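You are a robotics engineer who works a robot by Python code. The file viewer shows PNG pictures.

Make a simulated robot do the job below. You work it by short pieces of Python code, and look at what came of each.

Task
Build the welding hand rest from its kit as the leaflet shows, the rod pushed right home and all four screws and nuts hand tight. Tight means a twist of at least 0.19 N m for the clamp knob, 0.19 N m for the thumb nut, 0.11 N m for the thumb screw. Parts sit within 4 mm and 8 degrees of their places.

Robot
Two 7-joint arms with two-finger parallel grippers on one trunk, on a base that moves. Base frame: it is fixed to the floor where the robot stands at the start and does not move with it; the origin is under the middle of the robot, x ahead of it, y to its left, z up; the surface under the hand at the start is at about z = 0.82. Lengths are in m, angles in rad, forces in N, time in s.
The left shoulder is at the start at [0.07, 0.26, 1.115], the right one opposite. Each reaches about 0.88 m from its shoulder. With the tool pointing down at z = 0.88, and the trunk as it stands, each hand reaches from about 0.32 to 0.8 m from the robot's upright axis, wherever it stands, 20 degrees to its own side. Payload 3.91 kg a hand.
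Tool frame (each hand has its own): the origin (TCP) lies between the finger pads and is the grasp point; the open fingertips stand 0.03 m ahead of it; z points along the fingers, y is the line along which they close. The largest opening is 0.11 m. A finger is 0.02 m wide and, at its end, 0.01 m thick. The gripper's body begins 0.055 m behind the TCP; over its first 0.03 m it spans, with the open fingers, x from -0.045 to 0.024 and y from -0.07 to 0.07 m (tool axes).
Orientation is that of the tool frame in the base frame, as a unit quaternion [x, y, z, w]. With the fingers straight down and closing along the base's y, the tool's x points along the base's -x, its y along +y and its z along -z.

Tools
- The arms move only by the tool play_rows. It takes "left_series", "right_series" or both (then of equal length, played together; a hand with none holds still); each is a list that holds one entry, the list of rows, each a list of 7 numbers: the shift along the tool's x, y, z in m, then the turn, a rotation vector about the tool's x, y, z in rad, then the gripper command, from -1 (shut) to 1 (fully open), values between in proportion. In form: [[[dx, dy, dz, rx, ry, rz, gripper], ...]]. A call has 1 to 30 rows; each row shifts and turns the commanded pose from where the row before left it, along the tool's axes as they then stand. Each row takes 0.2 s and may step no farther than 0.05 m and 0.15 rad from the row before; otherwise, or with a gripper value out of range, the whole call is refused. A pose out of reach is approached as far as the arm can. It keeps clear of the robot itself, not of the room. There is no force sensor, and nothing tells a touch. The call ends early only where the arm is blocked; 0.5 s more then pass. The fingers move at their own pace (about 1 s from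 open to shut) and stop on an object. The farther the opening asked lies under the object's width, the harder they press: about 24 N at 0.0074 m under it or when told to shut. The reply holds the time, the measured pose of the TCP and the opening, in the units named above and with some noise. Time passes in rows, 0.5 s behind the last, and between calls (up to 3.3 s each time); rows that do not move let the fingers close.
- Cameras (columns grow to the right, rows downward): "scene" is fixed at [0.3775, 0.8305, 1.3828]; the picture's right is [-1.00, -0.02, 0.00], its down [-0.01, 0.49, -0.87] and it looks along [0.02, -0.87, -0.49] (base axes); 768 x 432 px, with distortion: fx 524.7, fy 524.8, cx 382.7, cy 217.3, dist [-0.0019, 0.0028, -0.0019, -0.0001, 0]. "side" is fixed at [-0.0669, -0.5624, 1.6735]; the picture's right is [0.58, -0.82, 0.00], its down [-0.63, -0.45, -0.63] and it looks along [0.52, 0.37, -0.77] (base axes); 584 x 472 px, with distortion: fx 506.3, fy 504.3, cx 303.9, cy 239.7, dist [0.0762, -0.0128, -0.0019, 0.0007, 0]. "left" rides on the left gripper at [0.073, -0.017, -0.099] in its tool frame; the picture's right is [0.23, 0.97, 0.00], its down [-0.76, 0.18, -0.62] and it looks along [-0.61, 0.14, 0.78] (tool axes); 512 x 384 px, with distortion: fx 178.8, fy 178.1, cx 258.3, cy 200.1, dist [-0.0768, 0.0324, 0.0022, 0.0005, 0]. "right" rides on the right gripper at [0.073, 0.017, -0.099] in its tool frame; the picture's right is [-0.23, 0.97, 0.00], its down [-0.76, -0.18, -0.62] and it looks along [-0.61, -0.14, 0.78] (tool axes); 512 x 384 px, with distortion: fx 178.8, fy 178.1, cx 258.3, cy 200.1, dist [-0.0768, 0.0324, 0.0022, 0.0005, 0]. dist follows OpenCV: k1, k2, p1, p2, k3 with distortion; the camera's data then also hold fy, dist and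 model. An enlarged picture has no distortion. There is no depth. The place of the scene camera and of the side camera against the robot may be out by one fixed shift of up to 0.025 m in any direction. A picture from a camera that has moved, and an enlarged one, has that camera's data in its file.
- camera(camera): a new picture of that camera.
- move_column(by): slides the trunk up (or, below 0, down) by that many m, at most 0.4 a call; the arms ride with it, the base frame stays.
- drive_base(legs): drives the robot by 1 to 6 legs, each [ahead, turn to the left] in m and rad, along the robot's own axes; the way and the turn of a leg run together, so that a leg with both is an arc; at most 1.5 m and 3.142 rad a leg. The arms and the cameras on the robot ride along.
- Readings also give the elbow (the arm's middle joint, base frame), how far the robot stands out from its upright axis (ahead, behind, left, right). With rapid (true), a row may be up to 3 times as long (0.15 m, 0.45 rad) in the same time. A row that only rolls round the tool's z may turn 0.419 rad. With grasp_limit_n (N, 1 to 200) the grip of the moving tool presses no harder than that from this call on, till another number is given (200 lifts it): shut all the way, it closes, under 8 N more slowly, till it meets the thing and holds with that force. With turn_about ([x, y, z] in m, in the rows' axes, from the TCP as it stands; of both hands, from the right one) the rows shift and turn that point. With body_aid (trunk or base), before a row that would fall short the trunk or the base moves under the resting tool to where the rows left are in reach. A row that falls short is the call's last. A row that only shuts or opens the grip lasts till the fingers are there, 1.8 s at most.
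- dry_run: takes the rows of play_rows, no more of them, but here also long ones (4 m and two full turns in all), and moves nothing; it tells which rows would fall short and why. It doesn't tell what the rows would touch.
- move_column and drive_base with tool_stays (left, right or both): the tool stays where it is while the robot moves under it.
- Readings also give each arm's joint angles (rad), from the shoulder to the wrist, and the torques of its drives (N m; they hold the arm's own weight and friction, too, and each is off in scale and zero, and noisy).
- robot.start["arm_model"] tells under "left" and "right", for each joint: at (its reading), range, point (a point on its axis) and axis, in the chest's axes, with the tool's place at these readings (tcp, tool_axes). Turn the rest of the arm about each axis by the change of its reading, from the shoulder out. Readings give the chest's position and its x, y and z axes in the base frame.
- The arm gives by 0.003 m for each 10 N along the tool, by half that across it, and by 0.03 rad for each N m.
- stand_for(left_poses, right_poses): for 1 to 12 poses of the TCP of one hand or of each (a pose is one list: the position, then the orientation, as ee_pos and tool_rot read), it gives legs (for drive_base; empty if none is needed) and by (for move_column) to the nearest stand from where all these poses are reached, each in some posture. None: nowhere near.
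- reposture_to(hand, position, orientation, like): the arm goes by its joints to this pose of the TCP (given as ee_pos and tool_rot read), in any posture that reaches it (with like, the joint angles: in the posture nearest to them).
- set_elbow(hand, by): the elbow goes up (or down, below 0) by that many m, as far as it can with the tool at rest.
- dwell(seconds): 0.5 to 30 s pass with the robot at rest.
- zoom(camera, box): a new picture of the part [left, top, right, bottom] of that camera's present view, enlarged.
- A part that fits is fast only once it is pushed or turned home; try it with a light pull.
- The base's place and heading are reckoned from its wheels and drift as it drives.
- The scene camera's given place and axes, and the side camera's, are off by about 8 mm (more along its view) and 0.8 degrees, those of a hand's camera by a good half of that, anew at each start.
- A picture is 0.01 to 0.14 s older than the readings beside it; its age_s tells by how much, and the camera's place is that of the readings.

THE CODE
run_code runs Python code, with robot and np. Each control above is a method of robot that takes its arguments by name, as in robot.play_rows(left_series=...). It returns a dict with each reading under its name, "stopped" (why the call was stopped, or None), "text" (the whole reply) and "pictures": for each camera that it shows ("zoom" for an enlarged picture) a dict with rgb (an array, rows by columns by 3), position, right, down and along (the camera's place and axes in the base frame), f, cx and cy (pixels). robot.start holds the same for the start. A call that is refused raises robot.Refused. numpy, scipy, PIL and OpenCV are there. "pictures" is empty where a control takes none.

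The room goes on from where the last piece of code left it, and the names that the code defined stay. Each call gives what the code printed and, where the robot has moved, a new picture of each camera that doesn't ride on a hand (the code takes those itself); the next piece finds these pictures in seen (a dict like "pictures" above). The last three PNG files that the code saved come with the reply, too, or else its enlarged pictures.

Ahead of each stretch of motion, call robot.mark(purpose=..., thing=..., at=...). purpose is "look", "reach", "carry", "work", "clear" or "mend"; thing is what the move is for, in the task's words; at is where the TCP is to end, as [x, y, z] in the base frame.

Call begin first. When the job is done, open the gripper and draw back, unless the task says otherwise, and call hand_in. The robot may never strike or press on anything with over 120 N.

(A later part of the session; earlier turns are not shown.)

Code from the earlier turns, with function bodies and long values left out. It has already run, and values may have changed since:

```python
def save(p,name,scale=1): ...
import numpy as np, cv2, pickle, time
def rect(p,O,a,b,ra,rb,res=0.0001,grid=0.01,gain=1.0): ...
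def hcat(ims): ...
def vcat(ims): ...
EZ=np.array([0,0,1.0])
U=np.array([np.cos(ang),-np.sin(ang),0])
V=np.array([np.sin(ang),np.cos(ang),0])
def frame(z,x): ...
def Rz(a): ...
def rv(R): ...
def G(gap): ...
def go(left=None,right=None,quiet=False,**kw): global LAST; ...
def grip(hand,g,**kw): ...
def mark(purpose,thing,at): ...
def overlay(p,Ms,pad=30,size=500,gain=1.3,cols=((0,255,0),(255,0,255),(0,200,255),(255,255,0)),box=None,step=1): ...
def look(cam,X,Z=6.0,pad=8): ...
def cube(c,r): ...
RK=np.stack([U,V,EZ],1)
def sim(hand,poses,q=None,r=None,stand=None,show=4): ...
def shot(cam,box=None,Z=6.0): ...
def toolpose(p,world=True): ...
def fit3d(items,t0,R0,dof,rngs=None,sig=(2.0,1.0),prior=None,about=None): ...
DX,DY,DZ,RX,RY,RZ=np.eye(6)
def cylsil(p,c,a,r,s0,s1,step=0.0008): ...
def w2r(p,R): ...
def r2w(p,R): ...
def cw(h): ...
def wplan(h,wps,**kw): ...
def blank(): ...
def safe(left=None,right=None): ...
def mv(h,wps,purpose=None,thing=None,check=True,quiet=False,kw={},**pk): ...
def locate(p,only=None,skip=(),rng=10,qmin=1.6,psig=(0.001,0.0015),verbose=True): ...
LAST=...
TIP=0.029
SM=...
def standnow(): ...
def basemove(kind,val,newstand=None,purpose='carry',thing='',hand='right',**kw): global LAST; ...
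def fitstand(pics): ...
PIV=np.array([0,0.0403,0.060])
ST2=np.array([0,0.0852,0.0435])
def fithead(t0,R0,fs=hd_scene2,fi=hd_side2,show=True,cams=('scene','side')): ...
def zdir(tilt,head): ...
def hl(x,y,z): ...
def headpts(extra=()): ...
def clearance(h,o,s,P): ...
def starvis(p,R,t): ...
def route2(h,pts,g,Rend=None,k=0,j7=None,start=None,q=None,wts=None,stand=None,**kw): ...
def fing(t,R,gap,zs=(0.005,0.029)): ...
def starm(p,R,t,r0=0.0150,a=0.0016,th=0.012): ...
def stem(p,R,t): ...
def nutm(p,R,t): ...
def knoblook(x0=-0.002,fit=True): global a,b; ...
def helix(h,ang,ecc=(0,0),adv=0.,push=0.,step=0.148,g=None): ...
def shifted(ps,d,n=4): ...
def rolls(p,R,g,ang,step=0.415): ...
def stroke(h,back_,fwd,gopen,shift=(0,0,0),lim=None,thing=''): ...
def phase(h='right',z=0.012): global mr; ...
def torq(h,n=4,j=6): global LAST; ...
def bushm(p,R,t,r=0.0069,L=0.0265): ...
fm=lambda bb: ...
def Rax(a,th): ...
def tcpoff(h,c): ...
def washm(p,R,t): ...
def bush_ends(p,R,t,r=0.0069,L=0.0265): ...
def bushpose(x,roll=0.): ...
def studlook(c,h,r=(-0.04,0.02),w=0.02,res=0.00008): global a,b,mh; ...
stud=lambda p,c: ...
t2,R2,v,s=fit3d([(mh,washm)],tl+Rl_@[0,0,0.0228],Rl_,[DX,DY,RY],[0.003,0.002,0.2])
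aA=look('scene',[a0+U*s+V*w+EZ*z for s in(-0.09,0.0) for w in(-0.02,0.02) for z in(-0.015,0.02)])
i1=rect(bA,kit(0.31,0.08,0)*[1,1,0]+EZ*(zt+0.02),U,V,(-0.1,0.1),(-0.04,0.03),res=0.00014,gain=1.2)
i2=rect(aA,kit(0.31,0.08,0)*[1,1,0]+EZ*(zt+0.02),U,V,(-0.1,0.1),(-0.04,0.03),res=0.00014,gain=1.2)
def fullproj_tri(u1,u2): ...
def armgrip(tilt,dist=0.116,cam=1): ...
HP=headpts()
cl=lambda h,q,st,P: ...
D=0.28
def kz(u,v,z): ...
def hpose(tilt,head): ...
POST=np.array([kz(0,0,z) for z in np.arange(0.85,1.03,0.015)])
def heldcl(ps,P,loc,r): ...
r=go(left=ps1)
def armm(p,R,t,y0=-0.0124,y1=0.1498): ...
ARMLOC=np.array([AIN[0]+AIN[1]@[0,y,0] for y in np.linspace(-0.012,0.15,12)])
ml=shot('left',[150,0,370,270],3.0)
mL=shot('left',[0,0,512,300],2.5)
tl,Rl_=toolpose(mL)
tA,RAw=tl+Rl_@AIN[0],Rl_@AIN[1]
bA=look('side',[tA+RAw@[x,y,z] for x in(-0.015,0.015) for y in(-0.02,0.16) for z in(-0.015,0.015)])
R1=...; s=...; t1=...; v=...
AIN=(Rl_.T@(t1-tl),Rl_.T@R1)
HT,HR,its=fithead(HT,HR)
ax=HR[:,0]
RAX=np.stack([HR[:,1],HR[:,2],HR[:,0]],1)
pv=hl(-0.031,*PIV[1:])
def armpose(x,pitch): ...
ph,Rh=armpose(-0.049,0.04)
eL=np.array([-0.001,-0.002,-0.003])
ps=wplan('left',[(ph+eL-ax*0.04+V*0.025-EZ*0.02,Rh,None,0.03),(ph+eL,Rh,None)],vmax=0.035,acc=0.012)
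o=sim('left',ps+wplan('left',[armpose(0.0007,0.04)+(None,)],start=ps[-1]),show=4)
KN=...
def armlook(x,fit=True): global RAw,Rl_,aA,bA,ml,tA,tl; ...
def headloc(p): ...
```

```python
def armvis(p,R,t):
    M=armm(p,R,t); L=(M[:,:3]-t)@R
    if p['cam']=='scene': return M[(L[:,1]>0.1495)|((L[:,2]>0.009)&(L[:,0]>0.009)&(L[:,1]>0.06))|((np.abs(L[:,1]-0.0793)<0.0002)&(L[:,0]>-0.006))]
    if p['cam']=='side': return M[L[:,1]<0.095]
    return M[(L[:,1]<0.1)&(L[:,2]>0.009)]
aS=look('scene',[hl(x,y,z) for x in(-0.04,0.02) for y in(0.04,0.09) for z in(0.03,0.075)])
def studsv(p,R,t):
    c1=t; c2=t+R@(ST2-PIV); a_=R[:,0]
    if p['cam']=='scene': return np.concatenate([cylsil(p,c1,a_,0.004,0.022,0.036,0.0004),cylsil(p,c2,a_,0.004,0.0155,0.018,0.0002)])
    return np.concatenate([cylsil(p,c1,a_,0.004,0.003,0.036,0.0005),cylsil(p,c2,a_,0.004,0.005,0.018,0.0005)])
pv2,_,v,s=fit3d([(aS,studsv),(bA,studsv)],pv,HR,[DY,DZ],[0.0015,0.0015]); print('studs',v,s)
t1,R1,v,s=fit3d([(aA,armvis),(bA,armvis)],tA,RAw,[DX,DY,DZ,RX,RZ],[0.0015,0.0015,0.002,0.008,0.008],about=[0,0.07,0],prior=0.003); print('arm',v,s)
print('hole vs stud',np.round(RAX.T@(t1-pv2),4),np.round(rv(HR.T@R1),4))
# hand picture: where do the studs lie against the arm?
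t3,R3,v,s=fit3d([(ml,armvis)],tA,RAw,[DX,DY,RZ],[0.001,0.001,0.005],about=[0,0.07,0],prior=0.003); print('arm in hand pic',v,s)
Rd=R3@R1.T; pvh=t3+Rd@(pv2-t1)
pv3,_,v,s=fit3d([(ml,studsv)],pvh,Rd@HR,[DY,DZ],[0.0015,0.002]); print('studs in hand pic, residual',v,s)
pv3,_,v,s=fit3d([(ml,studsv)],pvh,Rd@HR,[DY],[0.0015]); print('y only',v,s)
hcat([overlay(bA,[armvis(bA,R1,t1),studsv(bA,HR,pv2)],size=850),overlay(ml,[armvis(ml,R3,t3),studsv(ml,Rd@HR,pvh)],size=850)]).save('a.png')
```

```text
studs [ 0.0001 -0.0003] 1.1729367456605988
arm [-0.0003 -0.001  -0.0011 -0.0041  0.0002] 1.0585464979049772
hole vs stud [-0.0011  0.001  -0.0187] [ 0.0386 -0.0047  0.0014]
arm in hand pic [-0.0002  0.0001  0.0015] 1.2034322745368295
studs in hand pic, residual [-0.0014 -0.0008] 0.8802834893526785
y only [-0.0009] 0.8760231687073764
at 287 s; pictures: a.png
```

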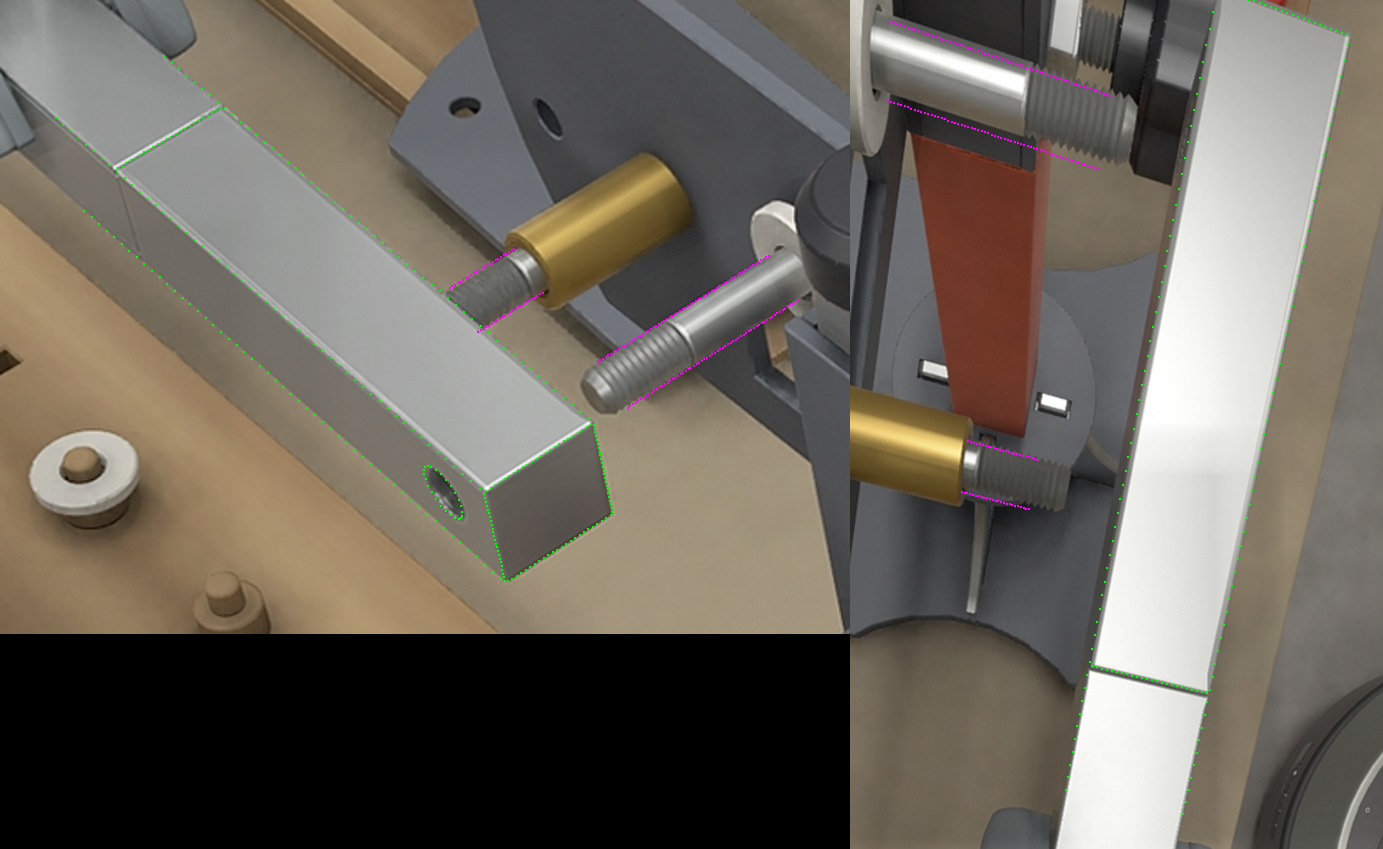

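```python
AIN=(Rl_.T@(t3-tl),Rl_.T@R3)
pL,RL=cw('left'); tq0=np.array(LAST['left_joint torques'])
p1=pL+RAX@[0.0008,-0.0007,0]
mv('left',[(p1+ax*0.003,RL,None,0.002),(p1+ax*0.0145,RL,None)],'carry','arm',vmax=0.003,acc=0.003)
print(np.round(np.array(LAST['left_joint torques'])-tq0,2))
def armchk():
    global t1,R1,pv2
    armlook(0)
    pv2,_,v,s=fit3d([(bA,studsv2)],pv,HR,[DY],[0.0015]); print('stud 2 dy',v,s)
    t1,R1,v,s=fit3d([(aA,armvis),(bA,armvis2)],tA,RAw,[DX,DY,DZ,RX,RZ],[0.0015,0.0015,0.002,0.008,0.008],about=[0,0.07,0],prior=0.003)
    print('hole vs stud',np.round(RAX.T@(t1-pv),4),np.round(rv(HR.T@R1),4))
    return hcat([overlay(bA,[armvis(bA,R1,t1),studsv(bA,HR,pv)],size=800),overlay(ml,[armvis(ml,RAw,tA)],pad=130,size=800)])
armvis2=armvis
def studsv2(p,R,t): return cylsil(p,t,R[:,0],0.004,0.02,0.036,0.0005)
armchk().save('a.png')
```

```text
left p [0.3367 0.0244 1.1143] err mm [1.9 0.9 4.2] mrad [ 1.7 -7.7  0.4] read err [2.2 1.4 3.2] gap 0.0199 q [1.62, 0.49, -1.63, 1.36, -1.14, 0.27, -2.04]
clock 288.8 chest z 1.3419 stopped None
[ 0.18  0.47 -0.29 -0.07  0.1  -0.04  0.09]
by hand [ 0.0001  0.0001 -0.0023] [ 0.043  -0.0073  0.002 ]
stud 2 dy [-0.0002] 1.095307188992226
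hole vs stud [ 0.0001  0.0006 -0.0027] [ 0.0381 -0.0073  0.001 ]
at 289 s; pictures: scene, side, a.png
```

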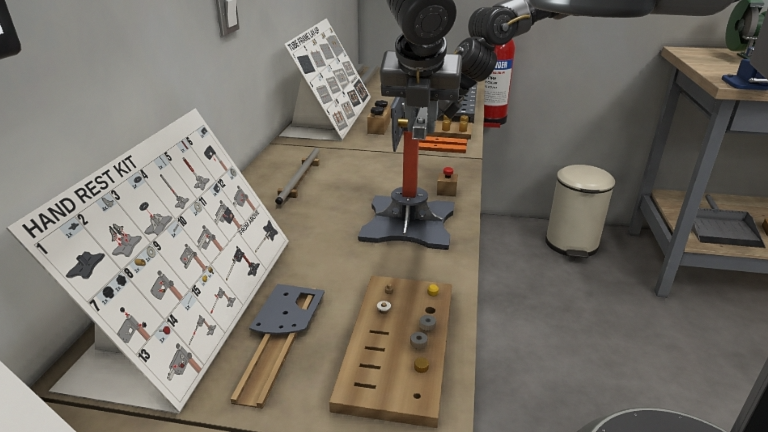

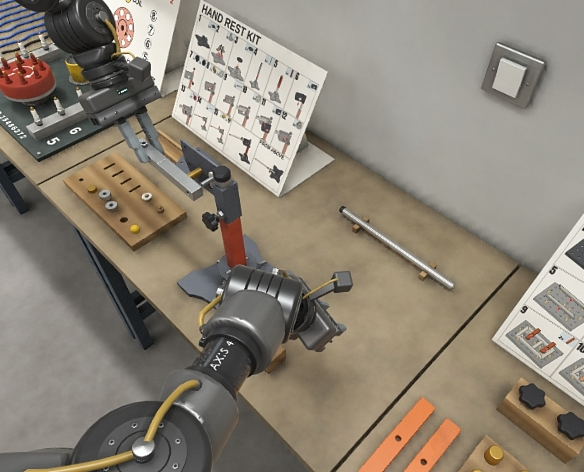

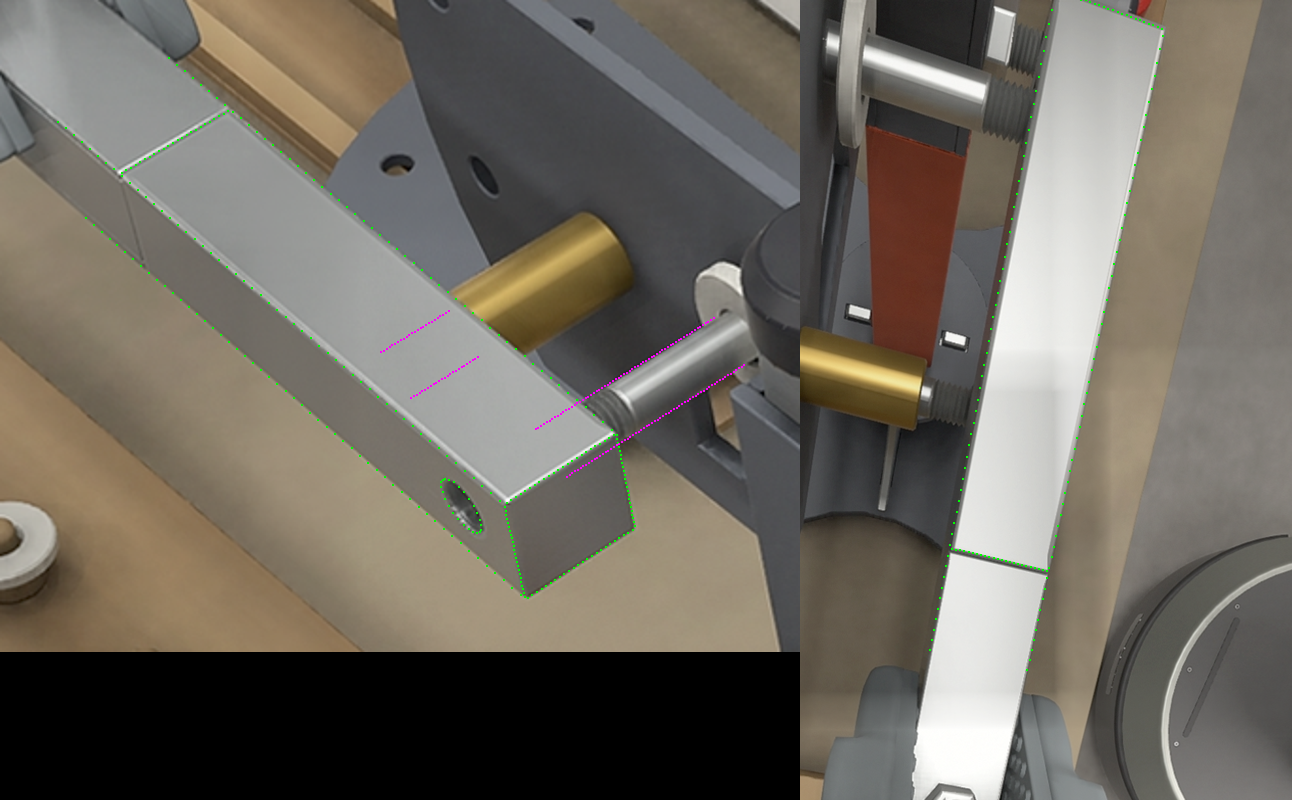

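```python
pL,RL=cw('left'); tq0=np.array(LAST['left_joint torques'])
mv('left',[(pL+RAX@[0,-0.0002,0.033],RL,None)],'carry','arm',vmax=0.005,acc=0.003)
print(np.round(np.array(LAST['left_joint torques'])-tq0,2))
armchk().save('a.png')
rect(ml,pv,ax,HR[:,1],(-0.005,0.055),(-0.02,0.06),res=0.0001,grid=0.005).save('b.png')
```

```text
left p [0.3684 0.019  1.1153] err mm [1.1 1.2 5.4] mrad [ 4.3 -7.9  1. ] read err [ 2.4 -0.4  4.7] gap 0.0199 q [1.64, 0.42, -1.68, 1.15, -1.14, 0.36, -2.15]
clock 291.5 chest z 1.3419 stopped None
[ 1.96  0.   -0.22  0.5  -0.08  0.09  0.06]
by hand [0.0003 0.0008 0.03  ] [ 0.0456 -0.0071  0.0027]
stud 2 dy [0.0015] 0.7809423208704781
hole vs stud [0.0001 0.0004 0.0309] [ 0.0417 -0.0071  0.0027]
at 292 s; pictures: scene, side, a.png, b.png
```

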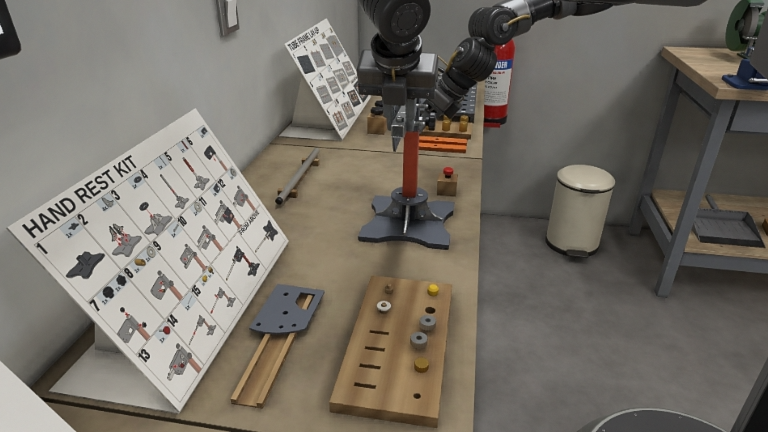

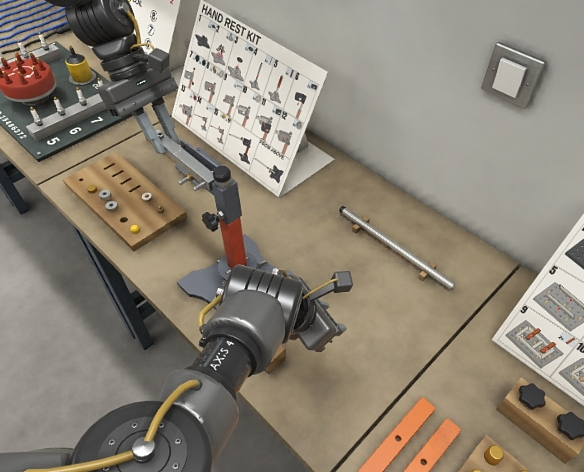

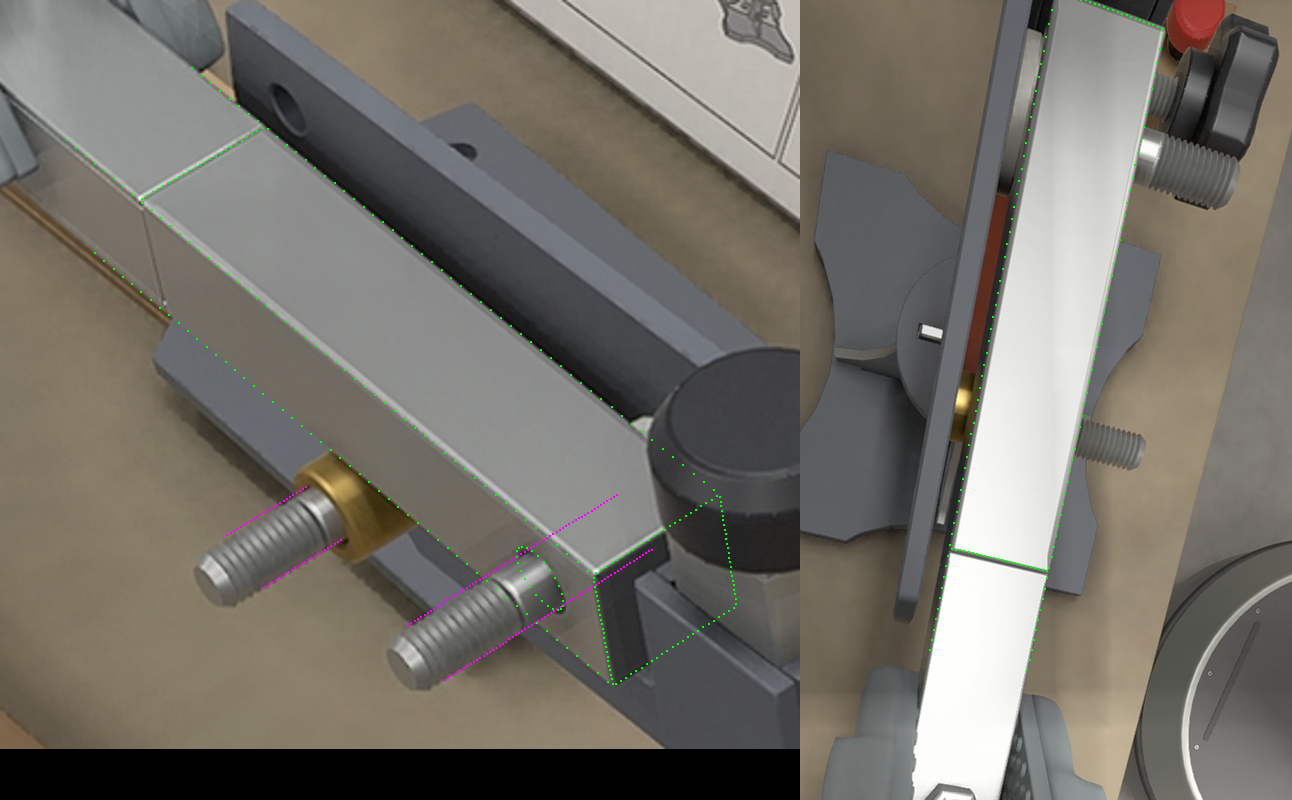

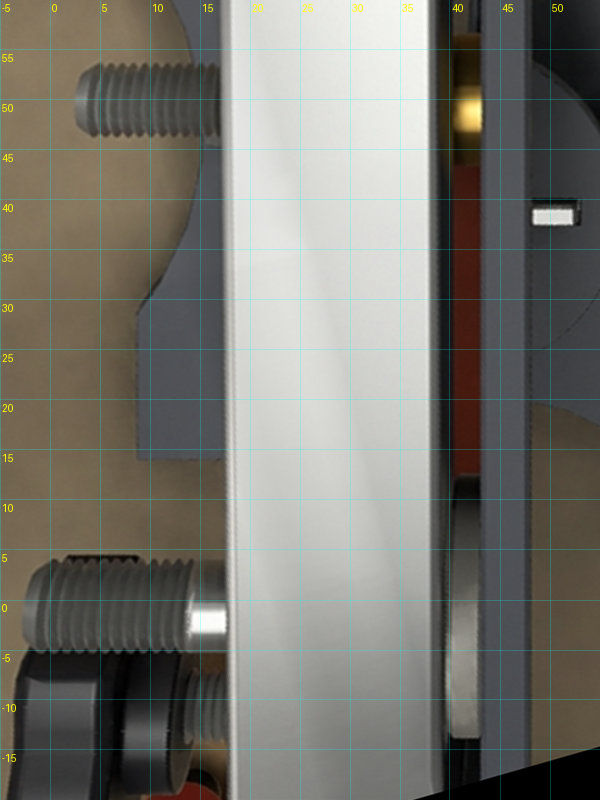

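```python
pL,RL=cw('left'); Rc=Rax(ax,-0.037)
p1=t1+Rc@(pL-t1)+ax*0.0008
mv('left',[(p1,Rc@RL,None)],'carry','arm',vmax=0.003,acc=0.003)
armlook(0)
t1,R1,v,s=fit3d([(aA,armvis),(bA,armvis)],tA,RAw,[DX,DY,DZ,RX,RZ],[0.0015,0.0015,0.002,0.008,0.008],about=[0,0.07,0],prior=0.003)
print('held',np.round(RAX.T@(t1-pv),4),np.round(rv(HR.T@R1),4))
mark('clear','arm',p1); grip('left',G(0.034),quiet=True)
bA=look('side',[t1+R1@[x_,y,z] for x_ in(-0.035,0.02) for y in(-0.02,0.16) for z in(-0.015,0.015)]); aA=look('scene',cube(t1+R1@[0,0.07,0],0.04))
t1,R1,v,s=fit3d([(aA,armvis),(bA,armvis)],t1,R1,[DX,DY,DZ,RX,RZ],[0.0015,0.0015,0.002,0.02,0.01],about=[0,0.03,0],prior=0.003)
print('free',np.round(RAX.T@(t1-pv),4),np.round(rv(HR.T@R1),4))
hcat([overlay(bA,[armvis(bA,R1,t1)],size=800,pad=60),overlay(aA,[armvis(aA,R1,t1)],pad=130,size=700)]).save('a.png')
```

```text
left p [0.3689 0.0199 1.1097] err mm [0.7 1.5 4.4] mrad [ 3.  -5.6  1.3] read err [2.1 2.  3.8] gap 0.0199 q [1.62, 0.44, -1.66, 1.17, -1.11, 0.36, -2.16]
clock 292.4 chest z 1.3419 stopped None
by hand [0.0003 0.     0.0303] [ 0.007  -0.0049  0.0028]
held [ 0.0008 -0.0001  0.0305] [ 0.0079 -0.005   0.0061]
free [ 0.0014 -0.0006  0.0309] [ 0.0073 -0.005   0.0134]
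at 293 s; pictures: scene, side, a.png
```

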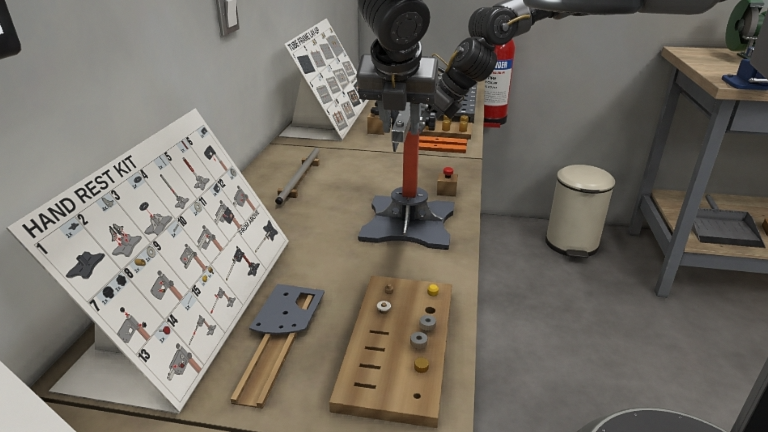

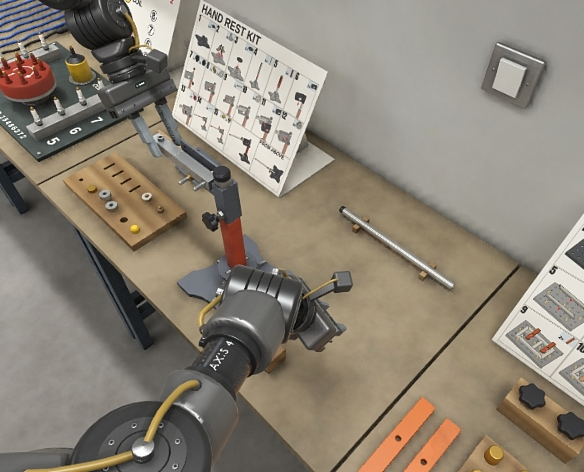

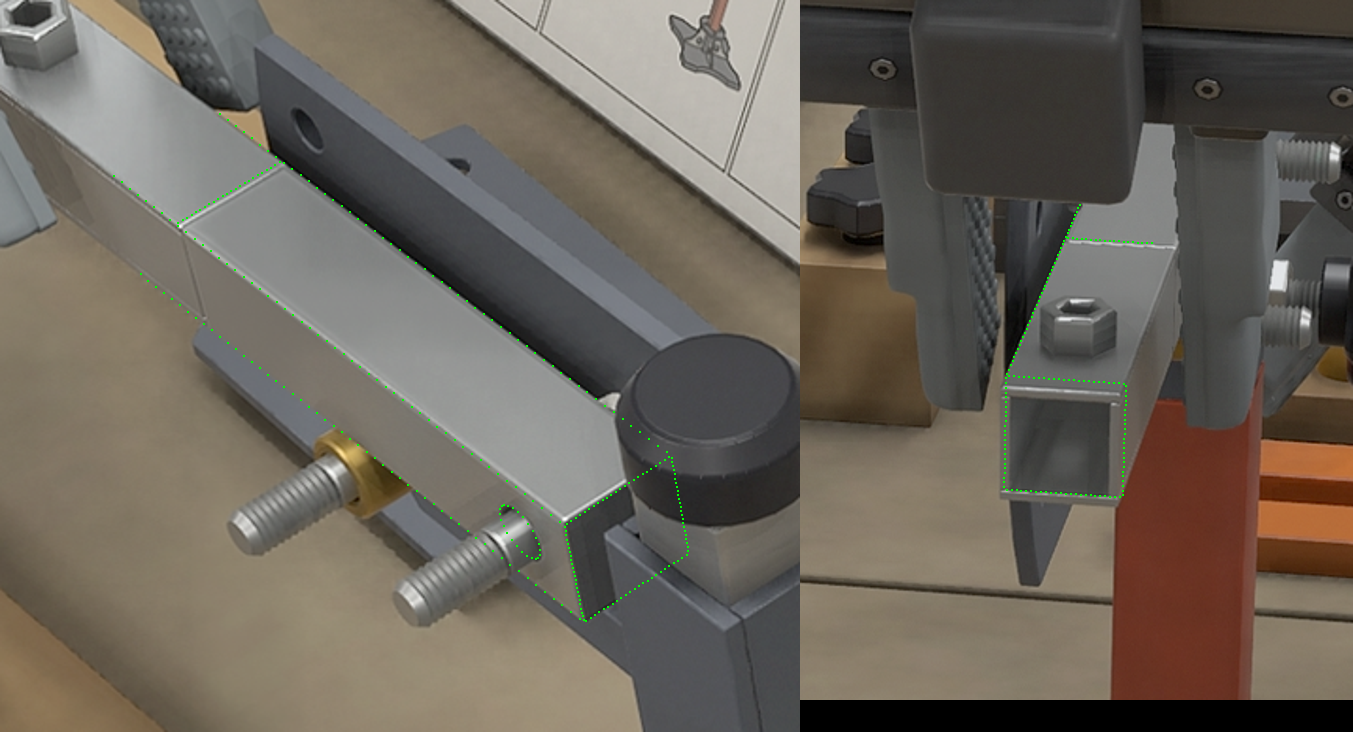

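```python
HT,HR,its=fithead(HT,HR); ax=HR[:,0]; RAX=np.stack([HR[:,1],HR[:,2],HR[:,0]],1); pv=hl(-0.031,*PIV[1:])
ARMP=np.array([hl(x,y,z) for x in(-0.01,0.01) for y in np.arange(0.03,0.195,0.02) for z in(0.05,0.07)]+[hl(0,0.17,0.077)])
HP=np.vstack([headpts(),ARMP,KN])
pL,RL=cw('left'); pw=SM['wash2']+EZ*(TIP-0.0065); eL=np.array([-0.001,-0.0015,-0.003]); hvw=pv-ax*(0.007+0.0258)
plans={}
for name,xd1,k1,xd2,k2 in(('a',-1,0,-1,0),('b',-1,0,1,0),('b2',-1,0,1,-1),('c',1,0,1,0),('c2',1,-1,1,0)):
    Rw=frame(-EZ,V*xd1); Rh=frame(ax,HR[:,1]*xd2)
    p1=route2('left',[(pL-RL[:,2]*0.04,RL[:,2],0.015),(pL+V*0.10+EZ*0.01,zdir(20,-100),0.04),(pw+eL+EZ*0.04,-EZ,0.015),(pw+eL,-EZ,0)],G(0.034),Rend=Rw,k=k1,wts=[0.001,0.3,1,0.001])
    o1=sim('left',p1,show=0)
    p2=route2('left',[(pw+EZ*0.035,-EZ,0.012),(np.array([0.27,0.12,0.98]),zdir(45,-35),0.06),(hvw-ax*0.04+V*0.02,zdir(86,-14),0.025),(hvw,ax,0)],-1,Rend=Rh,k=k2,wts=[0.001,1,1,0.05],start=r2w(*p1[-1][:2])+(-1,))
    o2=sim('left',p2,q=o1[-1][:7],show=0)
    try: safe(left=p1+p2); ok='ok'
    except Exception as e: ok=str(e)[:110]
    print(name,len(p1),len(p2),np.round(o1[-1][:7],2),np.round(o2[-1][:7],2),clearance('left',o1,standnow(),HP).min(),clearance('left',o2,standnow(),HP).min(),ok); plans[name]=(p1,p2,Rw,Rh)
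blank()
```

```text
head [  0.38   1.13 195.81] [-10.    3.3   1.7] 0.64
a 12 17 [ 1.34  0.3  -2.04  0.75 -1.04  0.22 -2.41] [ 1.45  0.   -2.24  1.64  0.04 -1.83 -2.49] 7.0 27.0 ok
b 12 29 [ 1.34  0.3  -2.04  0.75 -1.04  0.22 -2.41] [ 1.51 -0.07 -2.45  1.61  0.54 -1.85  0.36] 7.0 23.0 ok
b2 12 73 [ 1.34  0.3  -2.04  0.75 -1.04  0.22 -2.41] [ 0.17 -0.4  -0.48  2.04  1.2  -0.57  3.  ] 7.0 45.0 left hand would fall short: row 25, 26, 27, 28, 29 (row 25: the arm would meet the robot's body; short by 0.00
c 28 17 [ 1.68 -0.26 -2.56  2.18 -1.13 -0.79 -3.  ] [ 1.94 -0.4  -2.56  1.96 -1.46 -0.9  -3.  ] 12.0 110.0 left hand would fall short: row 6, 7, 8, 9, 10, 11, 12, 13, 14, 15, 16, 17, 18, 19, 20, 21, 22, 23 (row 6: joi
c2 28 17 [ 1.21  0.29 -1.48  0.54 -1.26 -0.16  0.37] [ 1.51 -0.07 -2.46  1.61  0.56 -1.85  0.35] 24.0 63.0 ok
at 293 s; pictures: scene, side, z.png
```

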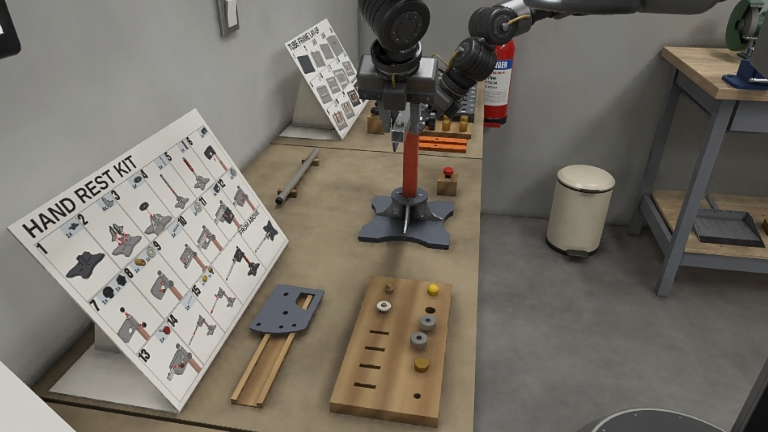

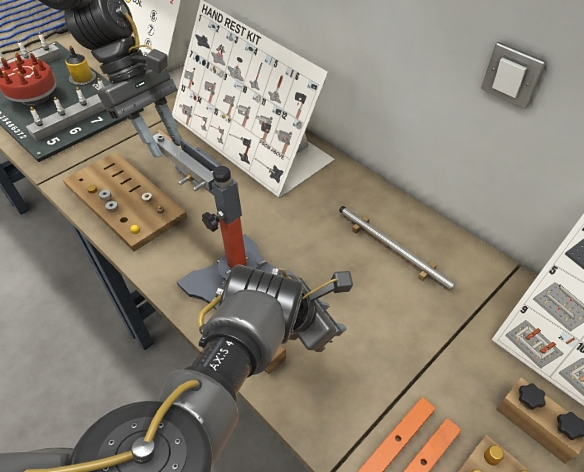

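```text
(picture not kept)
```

```python
Rw=frame(-EZ,Rz(0.35)@(-V)); Rh=frame(ax,-HR[:,1])
p1=route2('left',[(pL-RL[:,2]*0.04,RL[:,2],0.015),(pL+V*0.15+EZ*0.0,zdir(20,-100),0.04),(pw+eL+EZ*0.05+V*0.012,-EZ,0.025),(pw+eL+EZ*0.015,-EZ,0.006),(pw+eL,-EZ,0)],G(0.034),Rend=Rw,wts=[0.001,0.3,1,0.001,0.001],vmax=0.04)
o1=sim('left',p1,show=0)
p2=route2('left',[(pw+EZ*0.03,-EZ,0.012),(np.array([0.26,0.13,0.97]),zdir(45,-35),0.06),(hvw-ax*0.04+V*0.02,zdir(86,-14),0.025),(hvw,ax,0)],-1,Rend=Rh,wts=[0.001,1,1,0.05],start=r2w(*p1[-1][:2])+(-1,))
o2=sim('left',p2,q=o1[-1][:7],show=0); print(clearance('left',o1,standnow(),HP),clearance('left',o2,standnow(),HP),np.round(o1[-1],2))
safe(left=p1+p2); blank()
```

```text
[ 55.  81.  90. 103. 120. 100.  67.  45.  42.  55.  61.  55.  53.] [ 56.  54.  33.  24.  43.  74.  98. 105. 106. 108. 116. 119. 120. 118.  93.  74.  66.] [ 1.32  0.3  -1.97  0.72 -1.08  0.18 -2.12  0.    0.21  0.27  1.24]
at 293 s; pictures: scene, side, z.png
```

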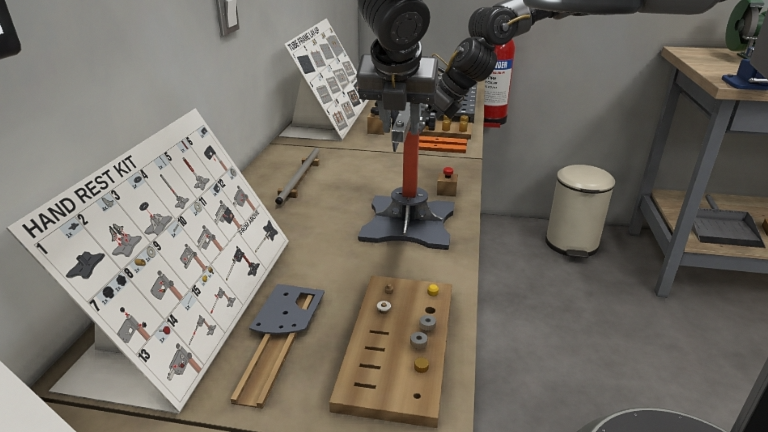

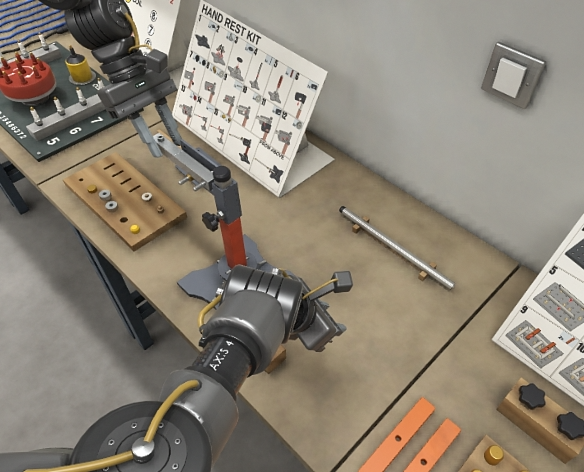

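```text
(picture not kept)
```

```python
mark('reach','washer',pw); go(left=p1)
ml=shot('left',[180,120,340,270],4.0); tl,Rl_=toolpose(ml)
t2,_,v,s=fit3d([(ml,washm)],SM['wash2'],RK,[DX,DY],[0.003,0.003]); print('washer top in left',np.round(Rl_.T@(t2-tl),4),v,s)
a=look('scene',cube(SM['wash2'],0.03))
hcat([overlay(ml,washm(ml,RK,t2),pad=100,size=550),rect(a,SM['wash2'],-U,EZ,(-0.033,0.033),(-0.025,0.03),res=0.00012)]).save('a.png')
```

```text
left p [0.3937 0.1648 0.8761] err mm [1.9 1.4 5.2] mrad [ 1.4 -6.2 -3.4] read err [2.8 1.6 4. ] gap 0.0337 q [1.33, 0.3, -1.96, 0.73, -1.08, 0.17, -2.12]
clock 296.3 chest z 1.3419 stopped None
washer top in left [-0.0002  0.0002  0.0247] [0.0008 0.0002] 1.231833525801957
at 296 s; pictures: scene, side, a.png
```

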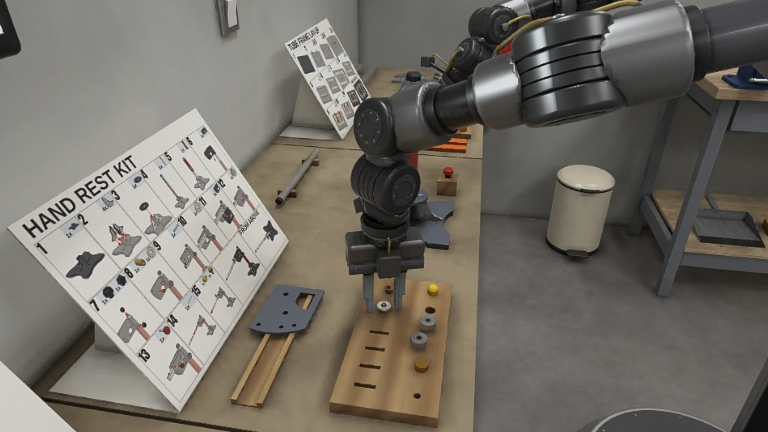

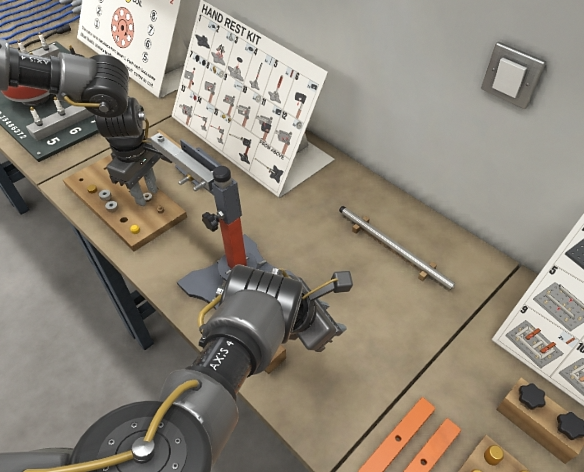

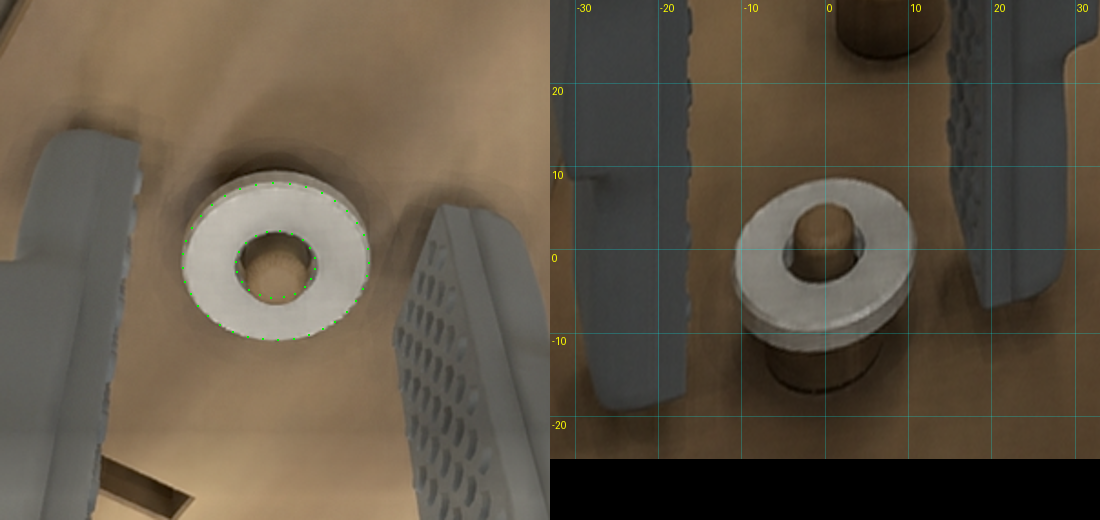

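```python
pL,RL=cw('left'); q1=w2r(pL-EZ*0.001,RL)
r=go(left=[q1+(G(0.028),),q1+(-1.,)],grasp_limit_n=10,quiet=True); print(r['left_finger_gap']); assert 0.0205<r['left_finger_gap']<0.0222
pL,RL=cw('left'); eL=np.array([0.001,-0.002,-0.002]); hvw=pv-ax*(0.007+0.026)
p2=route2('left',[(pL+EZ*0.03,-EZ,0.012),(pL+EZ*0.05-U*0.07,zdir(12,-30),0.03),(np.array([0.25,0.12,0.98]),zdir(48,-35),0.05),(hvw+eL-ax*0.04+V*0.02,zdir(86,-14),0.025),(hvw+eL,ax,0)],-1,Rend=Rh,wts=[0.001,0.2,0.8,1,0.05],acc=0.01,vmax=0.042)
o2=sim('left',p2,show=0); print(clearance('left',o2,standnow(),HP),np.round(o2[-1],2)); assert clearance('left',o2,standnow(),HP).min()>30
safe(left=p2); mark('carry','washer',hvw); go(left=p2)
i1=studlook(pv,'left',r=(-0.03,0.02),w=0.025)
tl,Rl_=toolpose(mh)
t2,R2,v,s=fit3d([(mh,washm)],tl+Rl_@[0,0,0.023],Rl_,[DX,DY,RY],[0.003,0.002,0.2]); print('washer top in left',np.round(Rl_.T@(t2-tl),4),v,s,np.round(RAX.T@(t2-pv),4))
i2=overlay(mh,[washm(mh,R2,t2),stud(mh,pv)],pad=60,size=700)
vcat([i1,i2]).save('a.png')
```

```text
0.0201
Traceback (most recent call last):
  File "code169", line 2, in <module>
    r=go(left=[q1+(G(0.028),),q1+(-1.,)],grasp_limit_n=10,quiet=True); print(r['left_finger_gap']); assert 0.0205<r['left_finger_gap']<0.0222
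                                                                                                           ^^^^^^^^^^^^^^^^^^^^^^^^^^^^^^^^^^
AssertionError
at 298 s; pictures: scene, side
```

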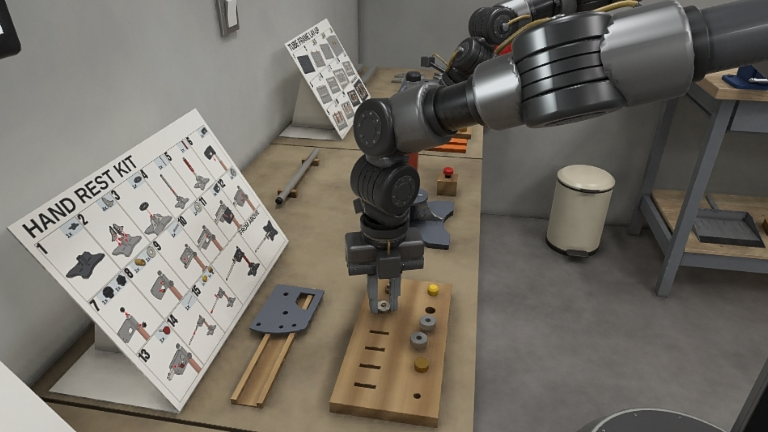

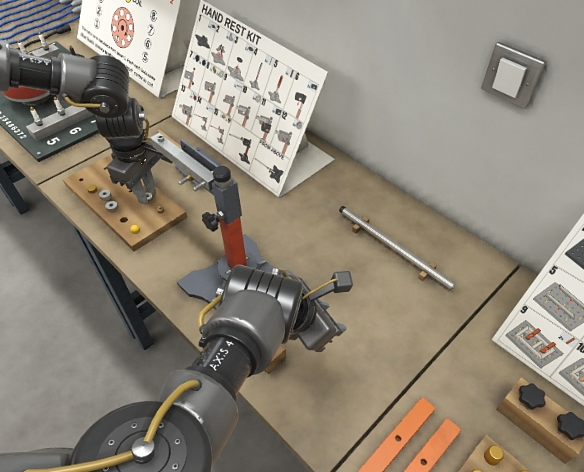

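```python
ml=shot('left',[200,150,320,250],6.0); tl,Rl_=toolpose(ml)
a=look('scene',cube(SM['wash2'],0.03))
hcat([overlay(ml,washm(ml,Rl_,tl+Rl_@[0,0,0.023]),pad=100,size=700),rect(a,SM['wash2'],-U,EZ,(-0.033,0.033),(-0.025,0.03),res=0.0001)]).save('a.png')
print(robot.dwell(seconds=0.5)['left_finger_gap'])
```

```text
0.0201
at 298 s; pictures: scene, side, a.png
```

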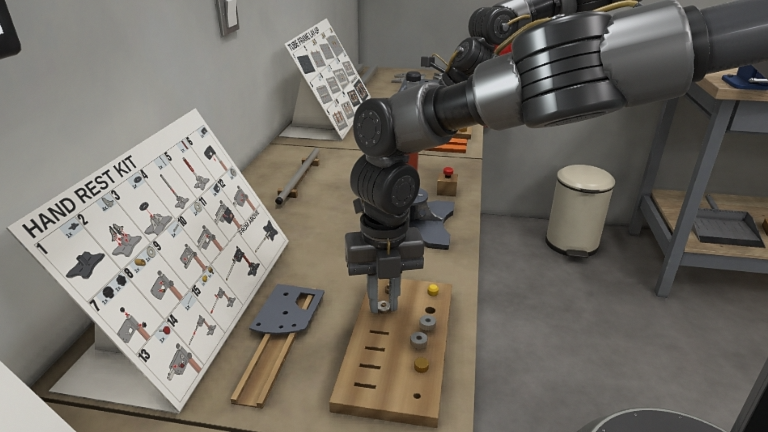

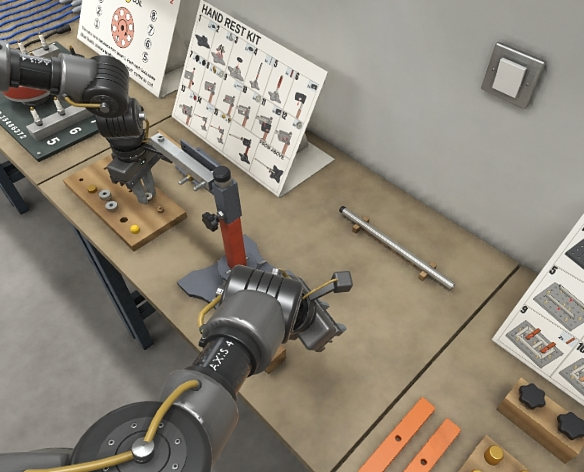

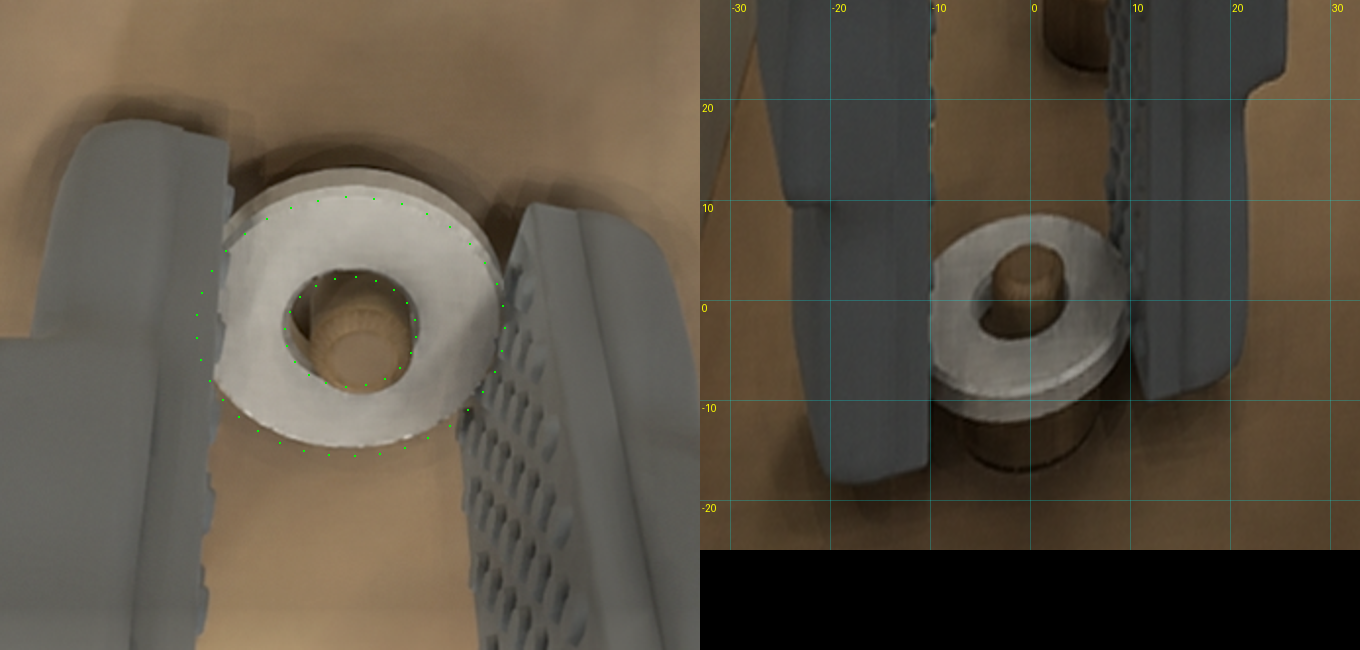

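```python
pL,RL=cw('left'); eL=np.array([0.001,-0.002,-0.002]); hvw=pv-ax*(0.007+0.026)
p2=route2('left',[(pL+EZ*0.03,-EZ,0.012),(pL+EZ*0.04-U*0.03,zdir(5,-30),0)],-1,acc=0.008,vmax=0.03)
safe(left=p2); mark('carry','washer',hvw); go(left=p2)
ml=shot('left',[200,150,320,250],6.0); tl,Rl_=toolpose(ml)
t2,R2,v,s=fit3d([(ml,washm)],tl+Rl_@[0,0,0.023],Rl_,[DX,DY,RY],[0.003,0.002,0.2]); print(v,s)
overlay(ml,washm(ml,R2,t2),pad=100,size=600).save('a.png')
```

```text
left p [0.3638 0.1711 0.9154] err mm [1.5 2.5 5.5] mrad [ 1.5 -6.8 -4.1] read err [2.8 2.8 5.4] gap 0.0201 q [1.4, 0.52, -1.86, 1.22, -1.09, -0.07, -1.92]
clock 300.1 chest z 1.3419 stopped None
[ 0.0008 -0.0002 -0.0049] 0.8282390349791054
at 300 s; pictures: scene, side, a.png
```

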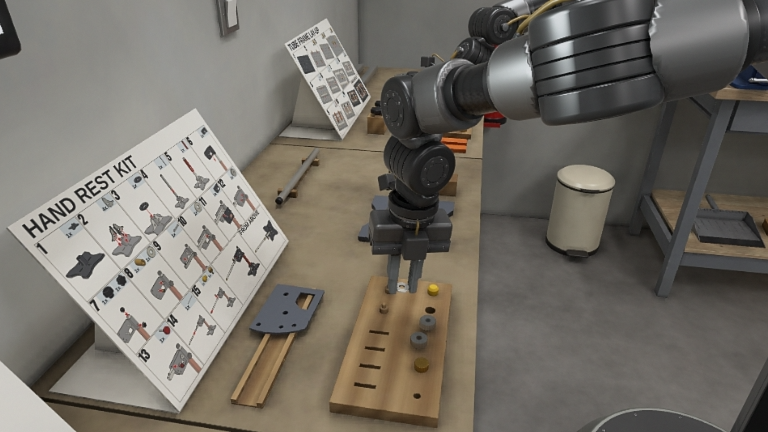

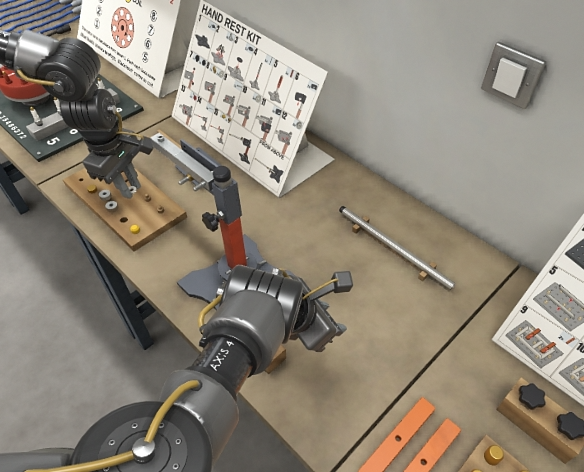

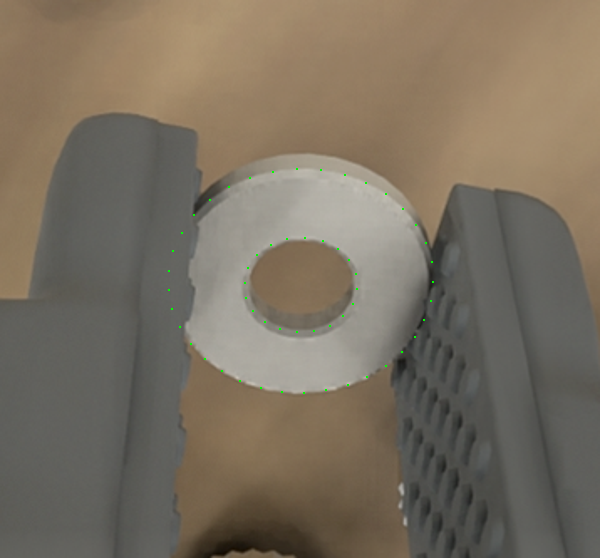

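```python
pL,RL=cw('left')
p2=route2('left',[(pL+EZ*0.015-U*0.05,zdir(14,-30),0.03),(np.array([0.25,0.12,0.98]),zdir(48,-35),0.05),(hvw+eL-ax*0.04+V*0.02,zdir(86,-14),0.025),(hvw+eL,ax,0)],-1,Rend=Rh,wts=[0.2,0.8,1,0.05],acc=0.014,vmax=0.042)
o2=sim('left',p2,show=0); print(clearance('left',o2,standnow(),HP),np.round(o2[-1],2)); assert clearance('left',o2,standnow(),HP).min()>30
safe(left=p2); mark('carry','washer',hvw); go(left=p2)
i1=studlook(pv,'left',r=(-0.03,0.02),w=0.025)
tl,Rl_=toolpose(mh)
t2,R2,v,s=fit3d([(mh,washm)],tl+Rl_@[0,0,0.023],Rl_,[DX,DY,RY],[0.003,0.002,0.2]); print('washer top in left',np.round(Rl_.T@(t2-tl),4),v,s,np.round(RAX.T@(t2-pv),4))
i2=overlay(mh,[washm(mh,R2,t2),stud(mh,pv)],pad=60,size=700)
vcat([i1,i2]).save('a.png')
```

```text
[ 45.  45.  58.  73.  94. 108. 113. 114. 114. 119. 123. 121. 120. 106.  84.  71.  65.] [ 1.5  -0.07 -2.43  1.6   0.5  -1.84 -2.76  0.    0.18  0.15  1.29]
left p [ 0.288  -0.094   1.0886] err mm [2.2 0.8 3.3] mrad [1.5 1.5 0.7] read err [2.6 0.3 2.9] gap 0.0201 q [1.44, 0.01, -2.19, 1.63, -0.04, -1.83, -2.45]
clock 304.0 chest z 1.341 stopped None
washer top in left [ 0.0019 -0.0004  0.023 ] [ 0.0019 -0.0004 -0.1221] 0.7881782485440167 [-0.0025  0.0017 -0.0067]
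at 304 s; pictures: scene, side, a.png
```

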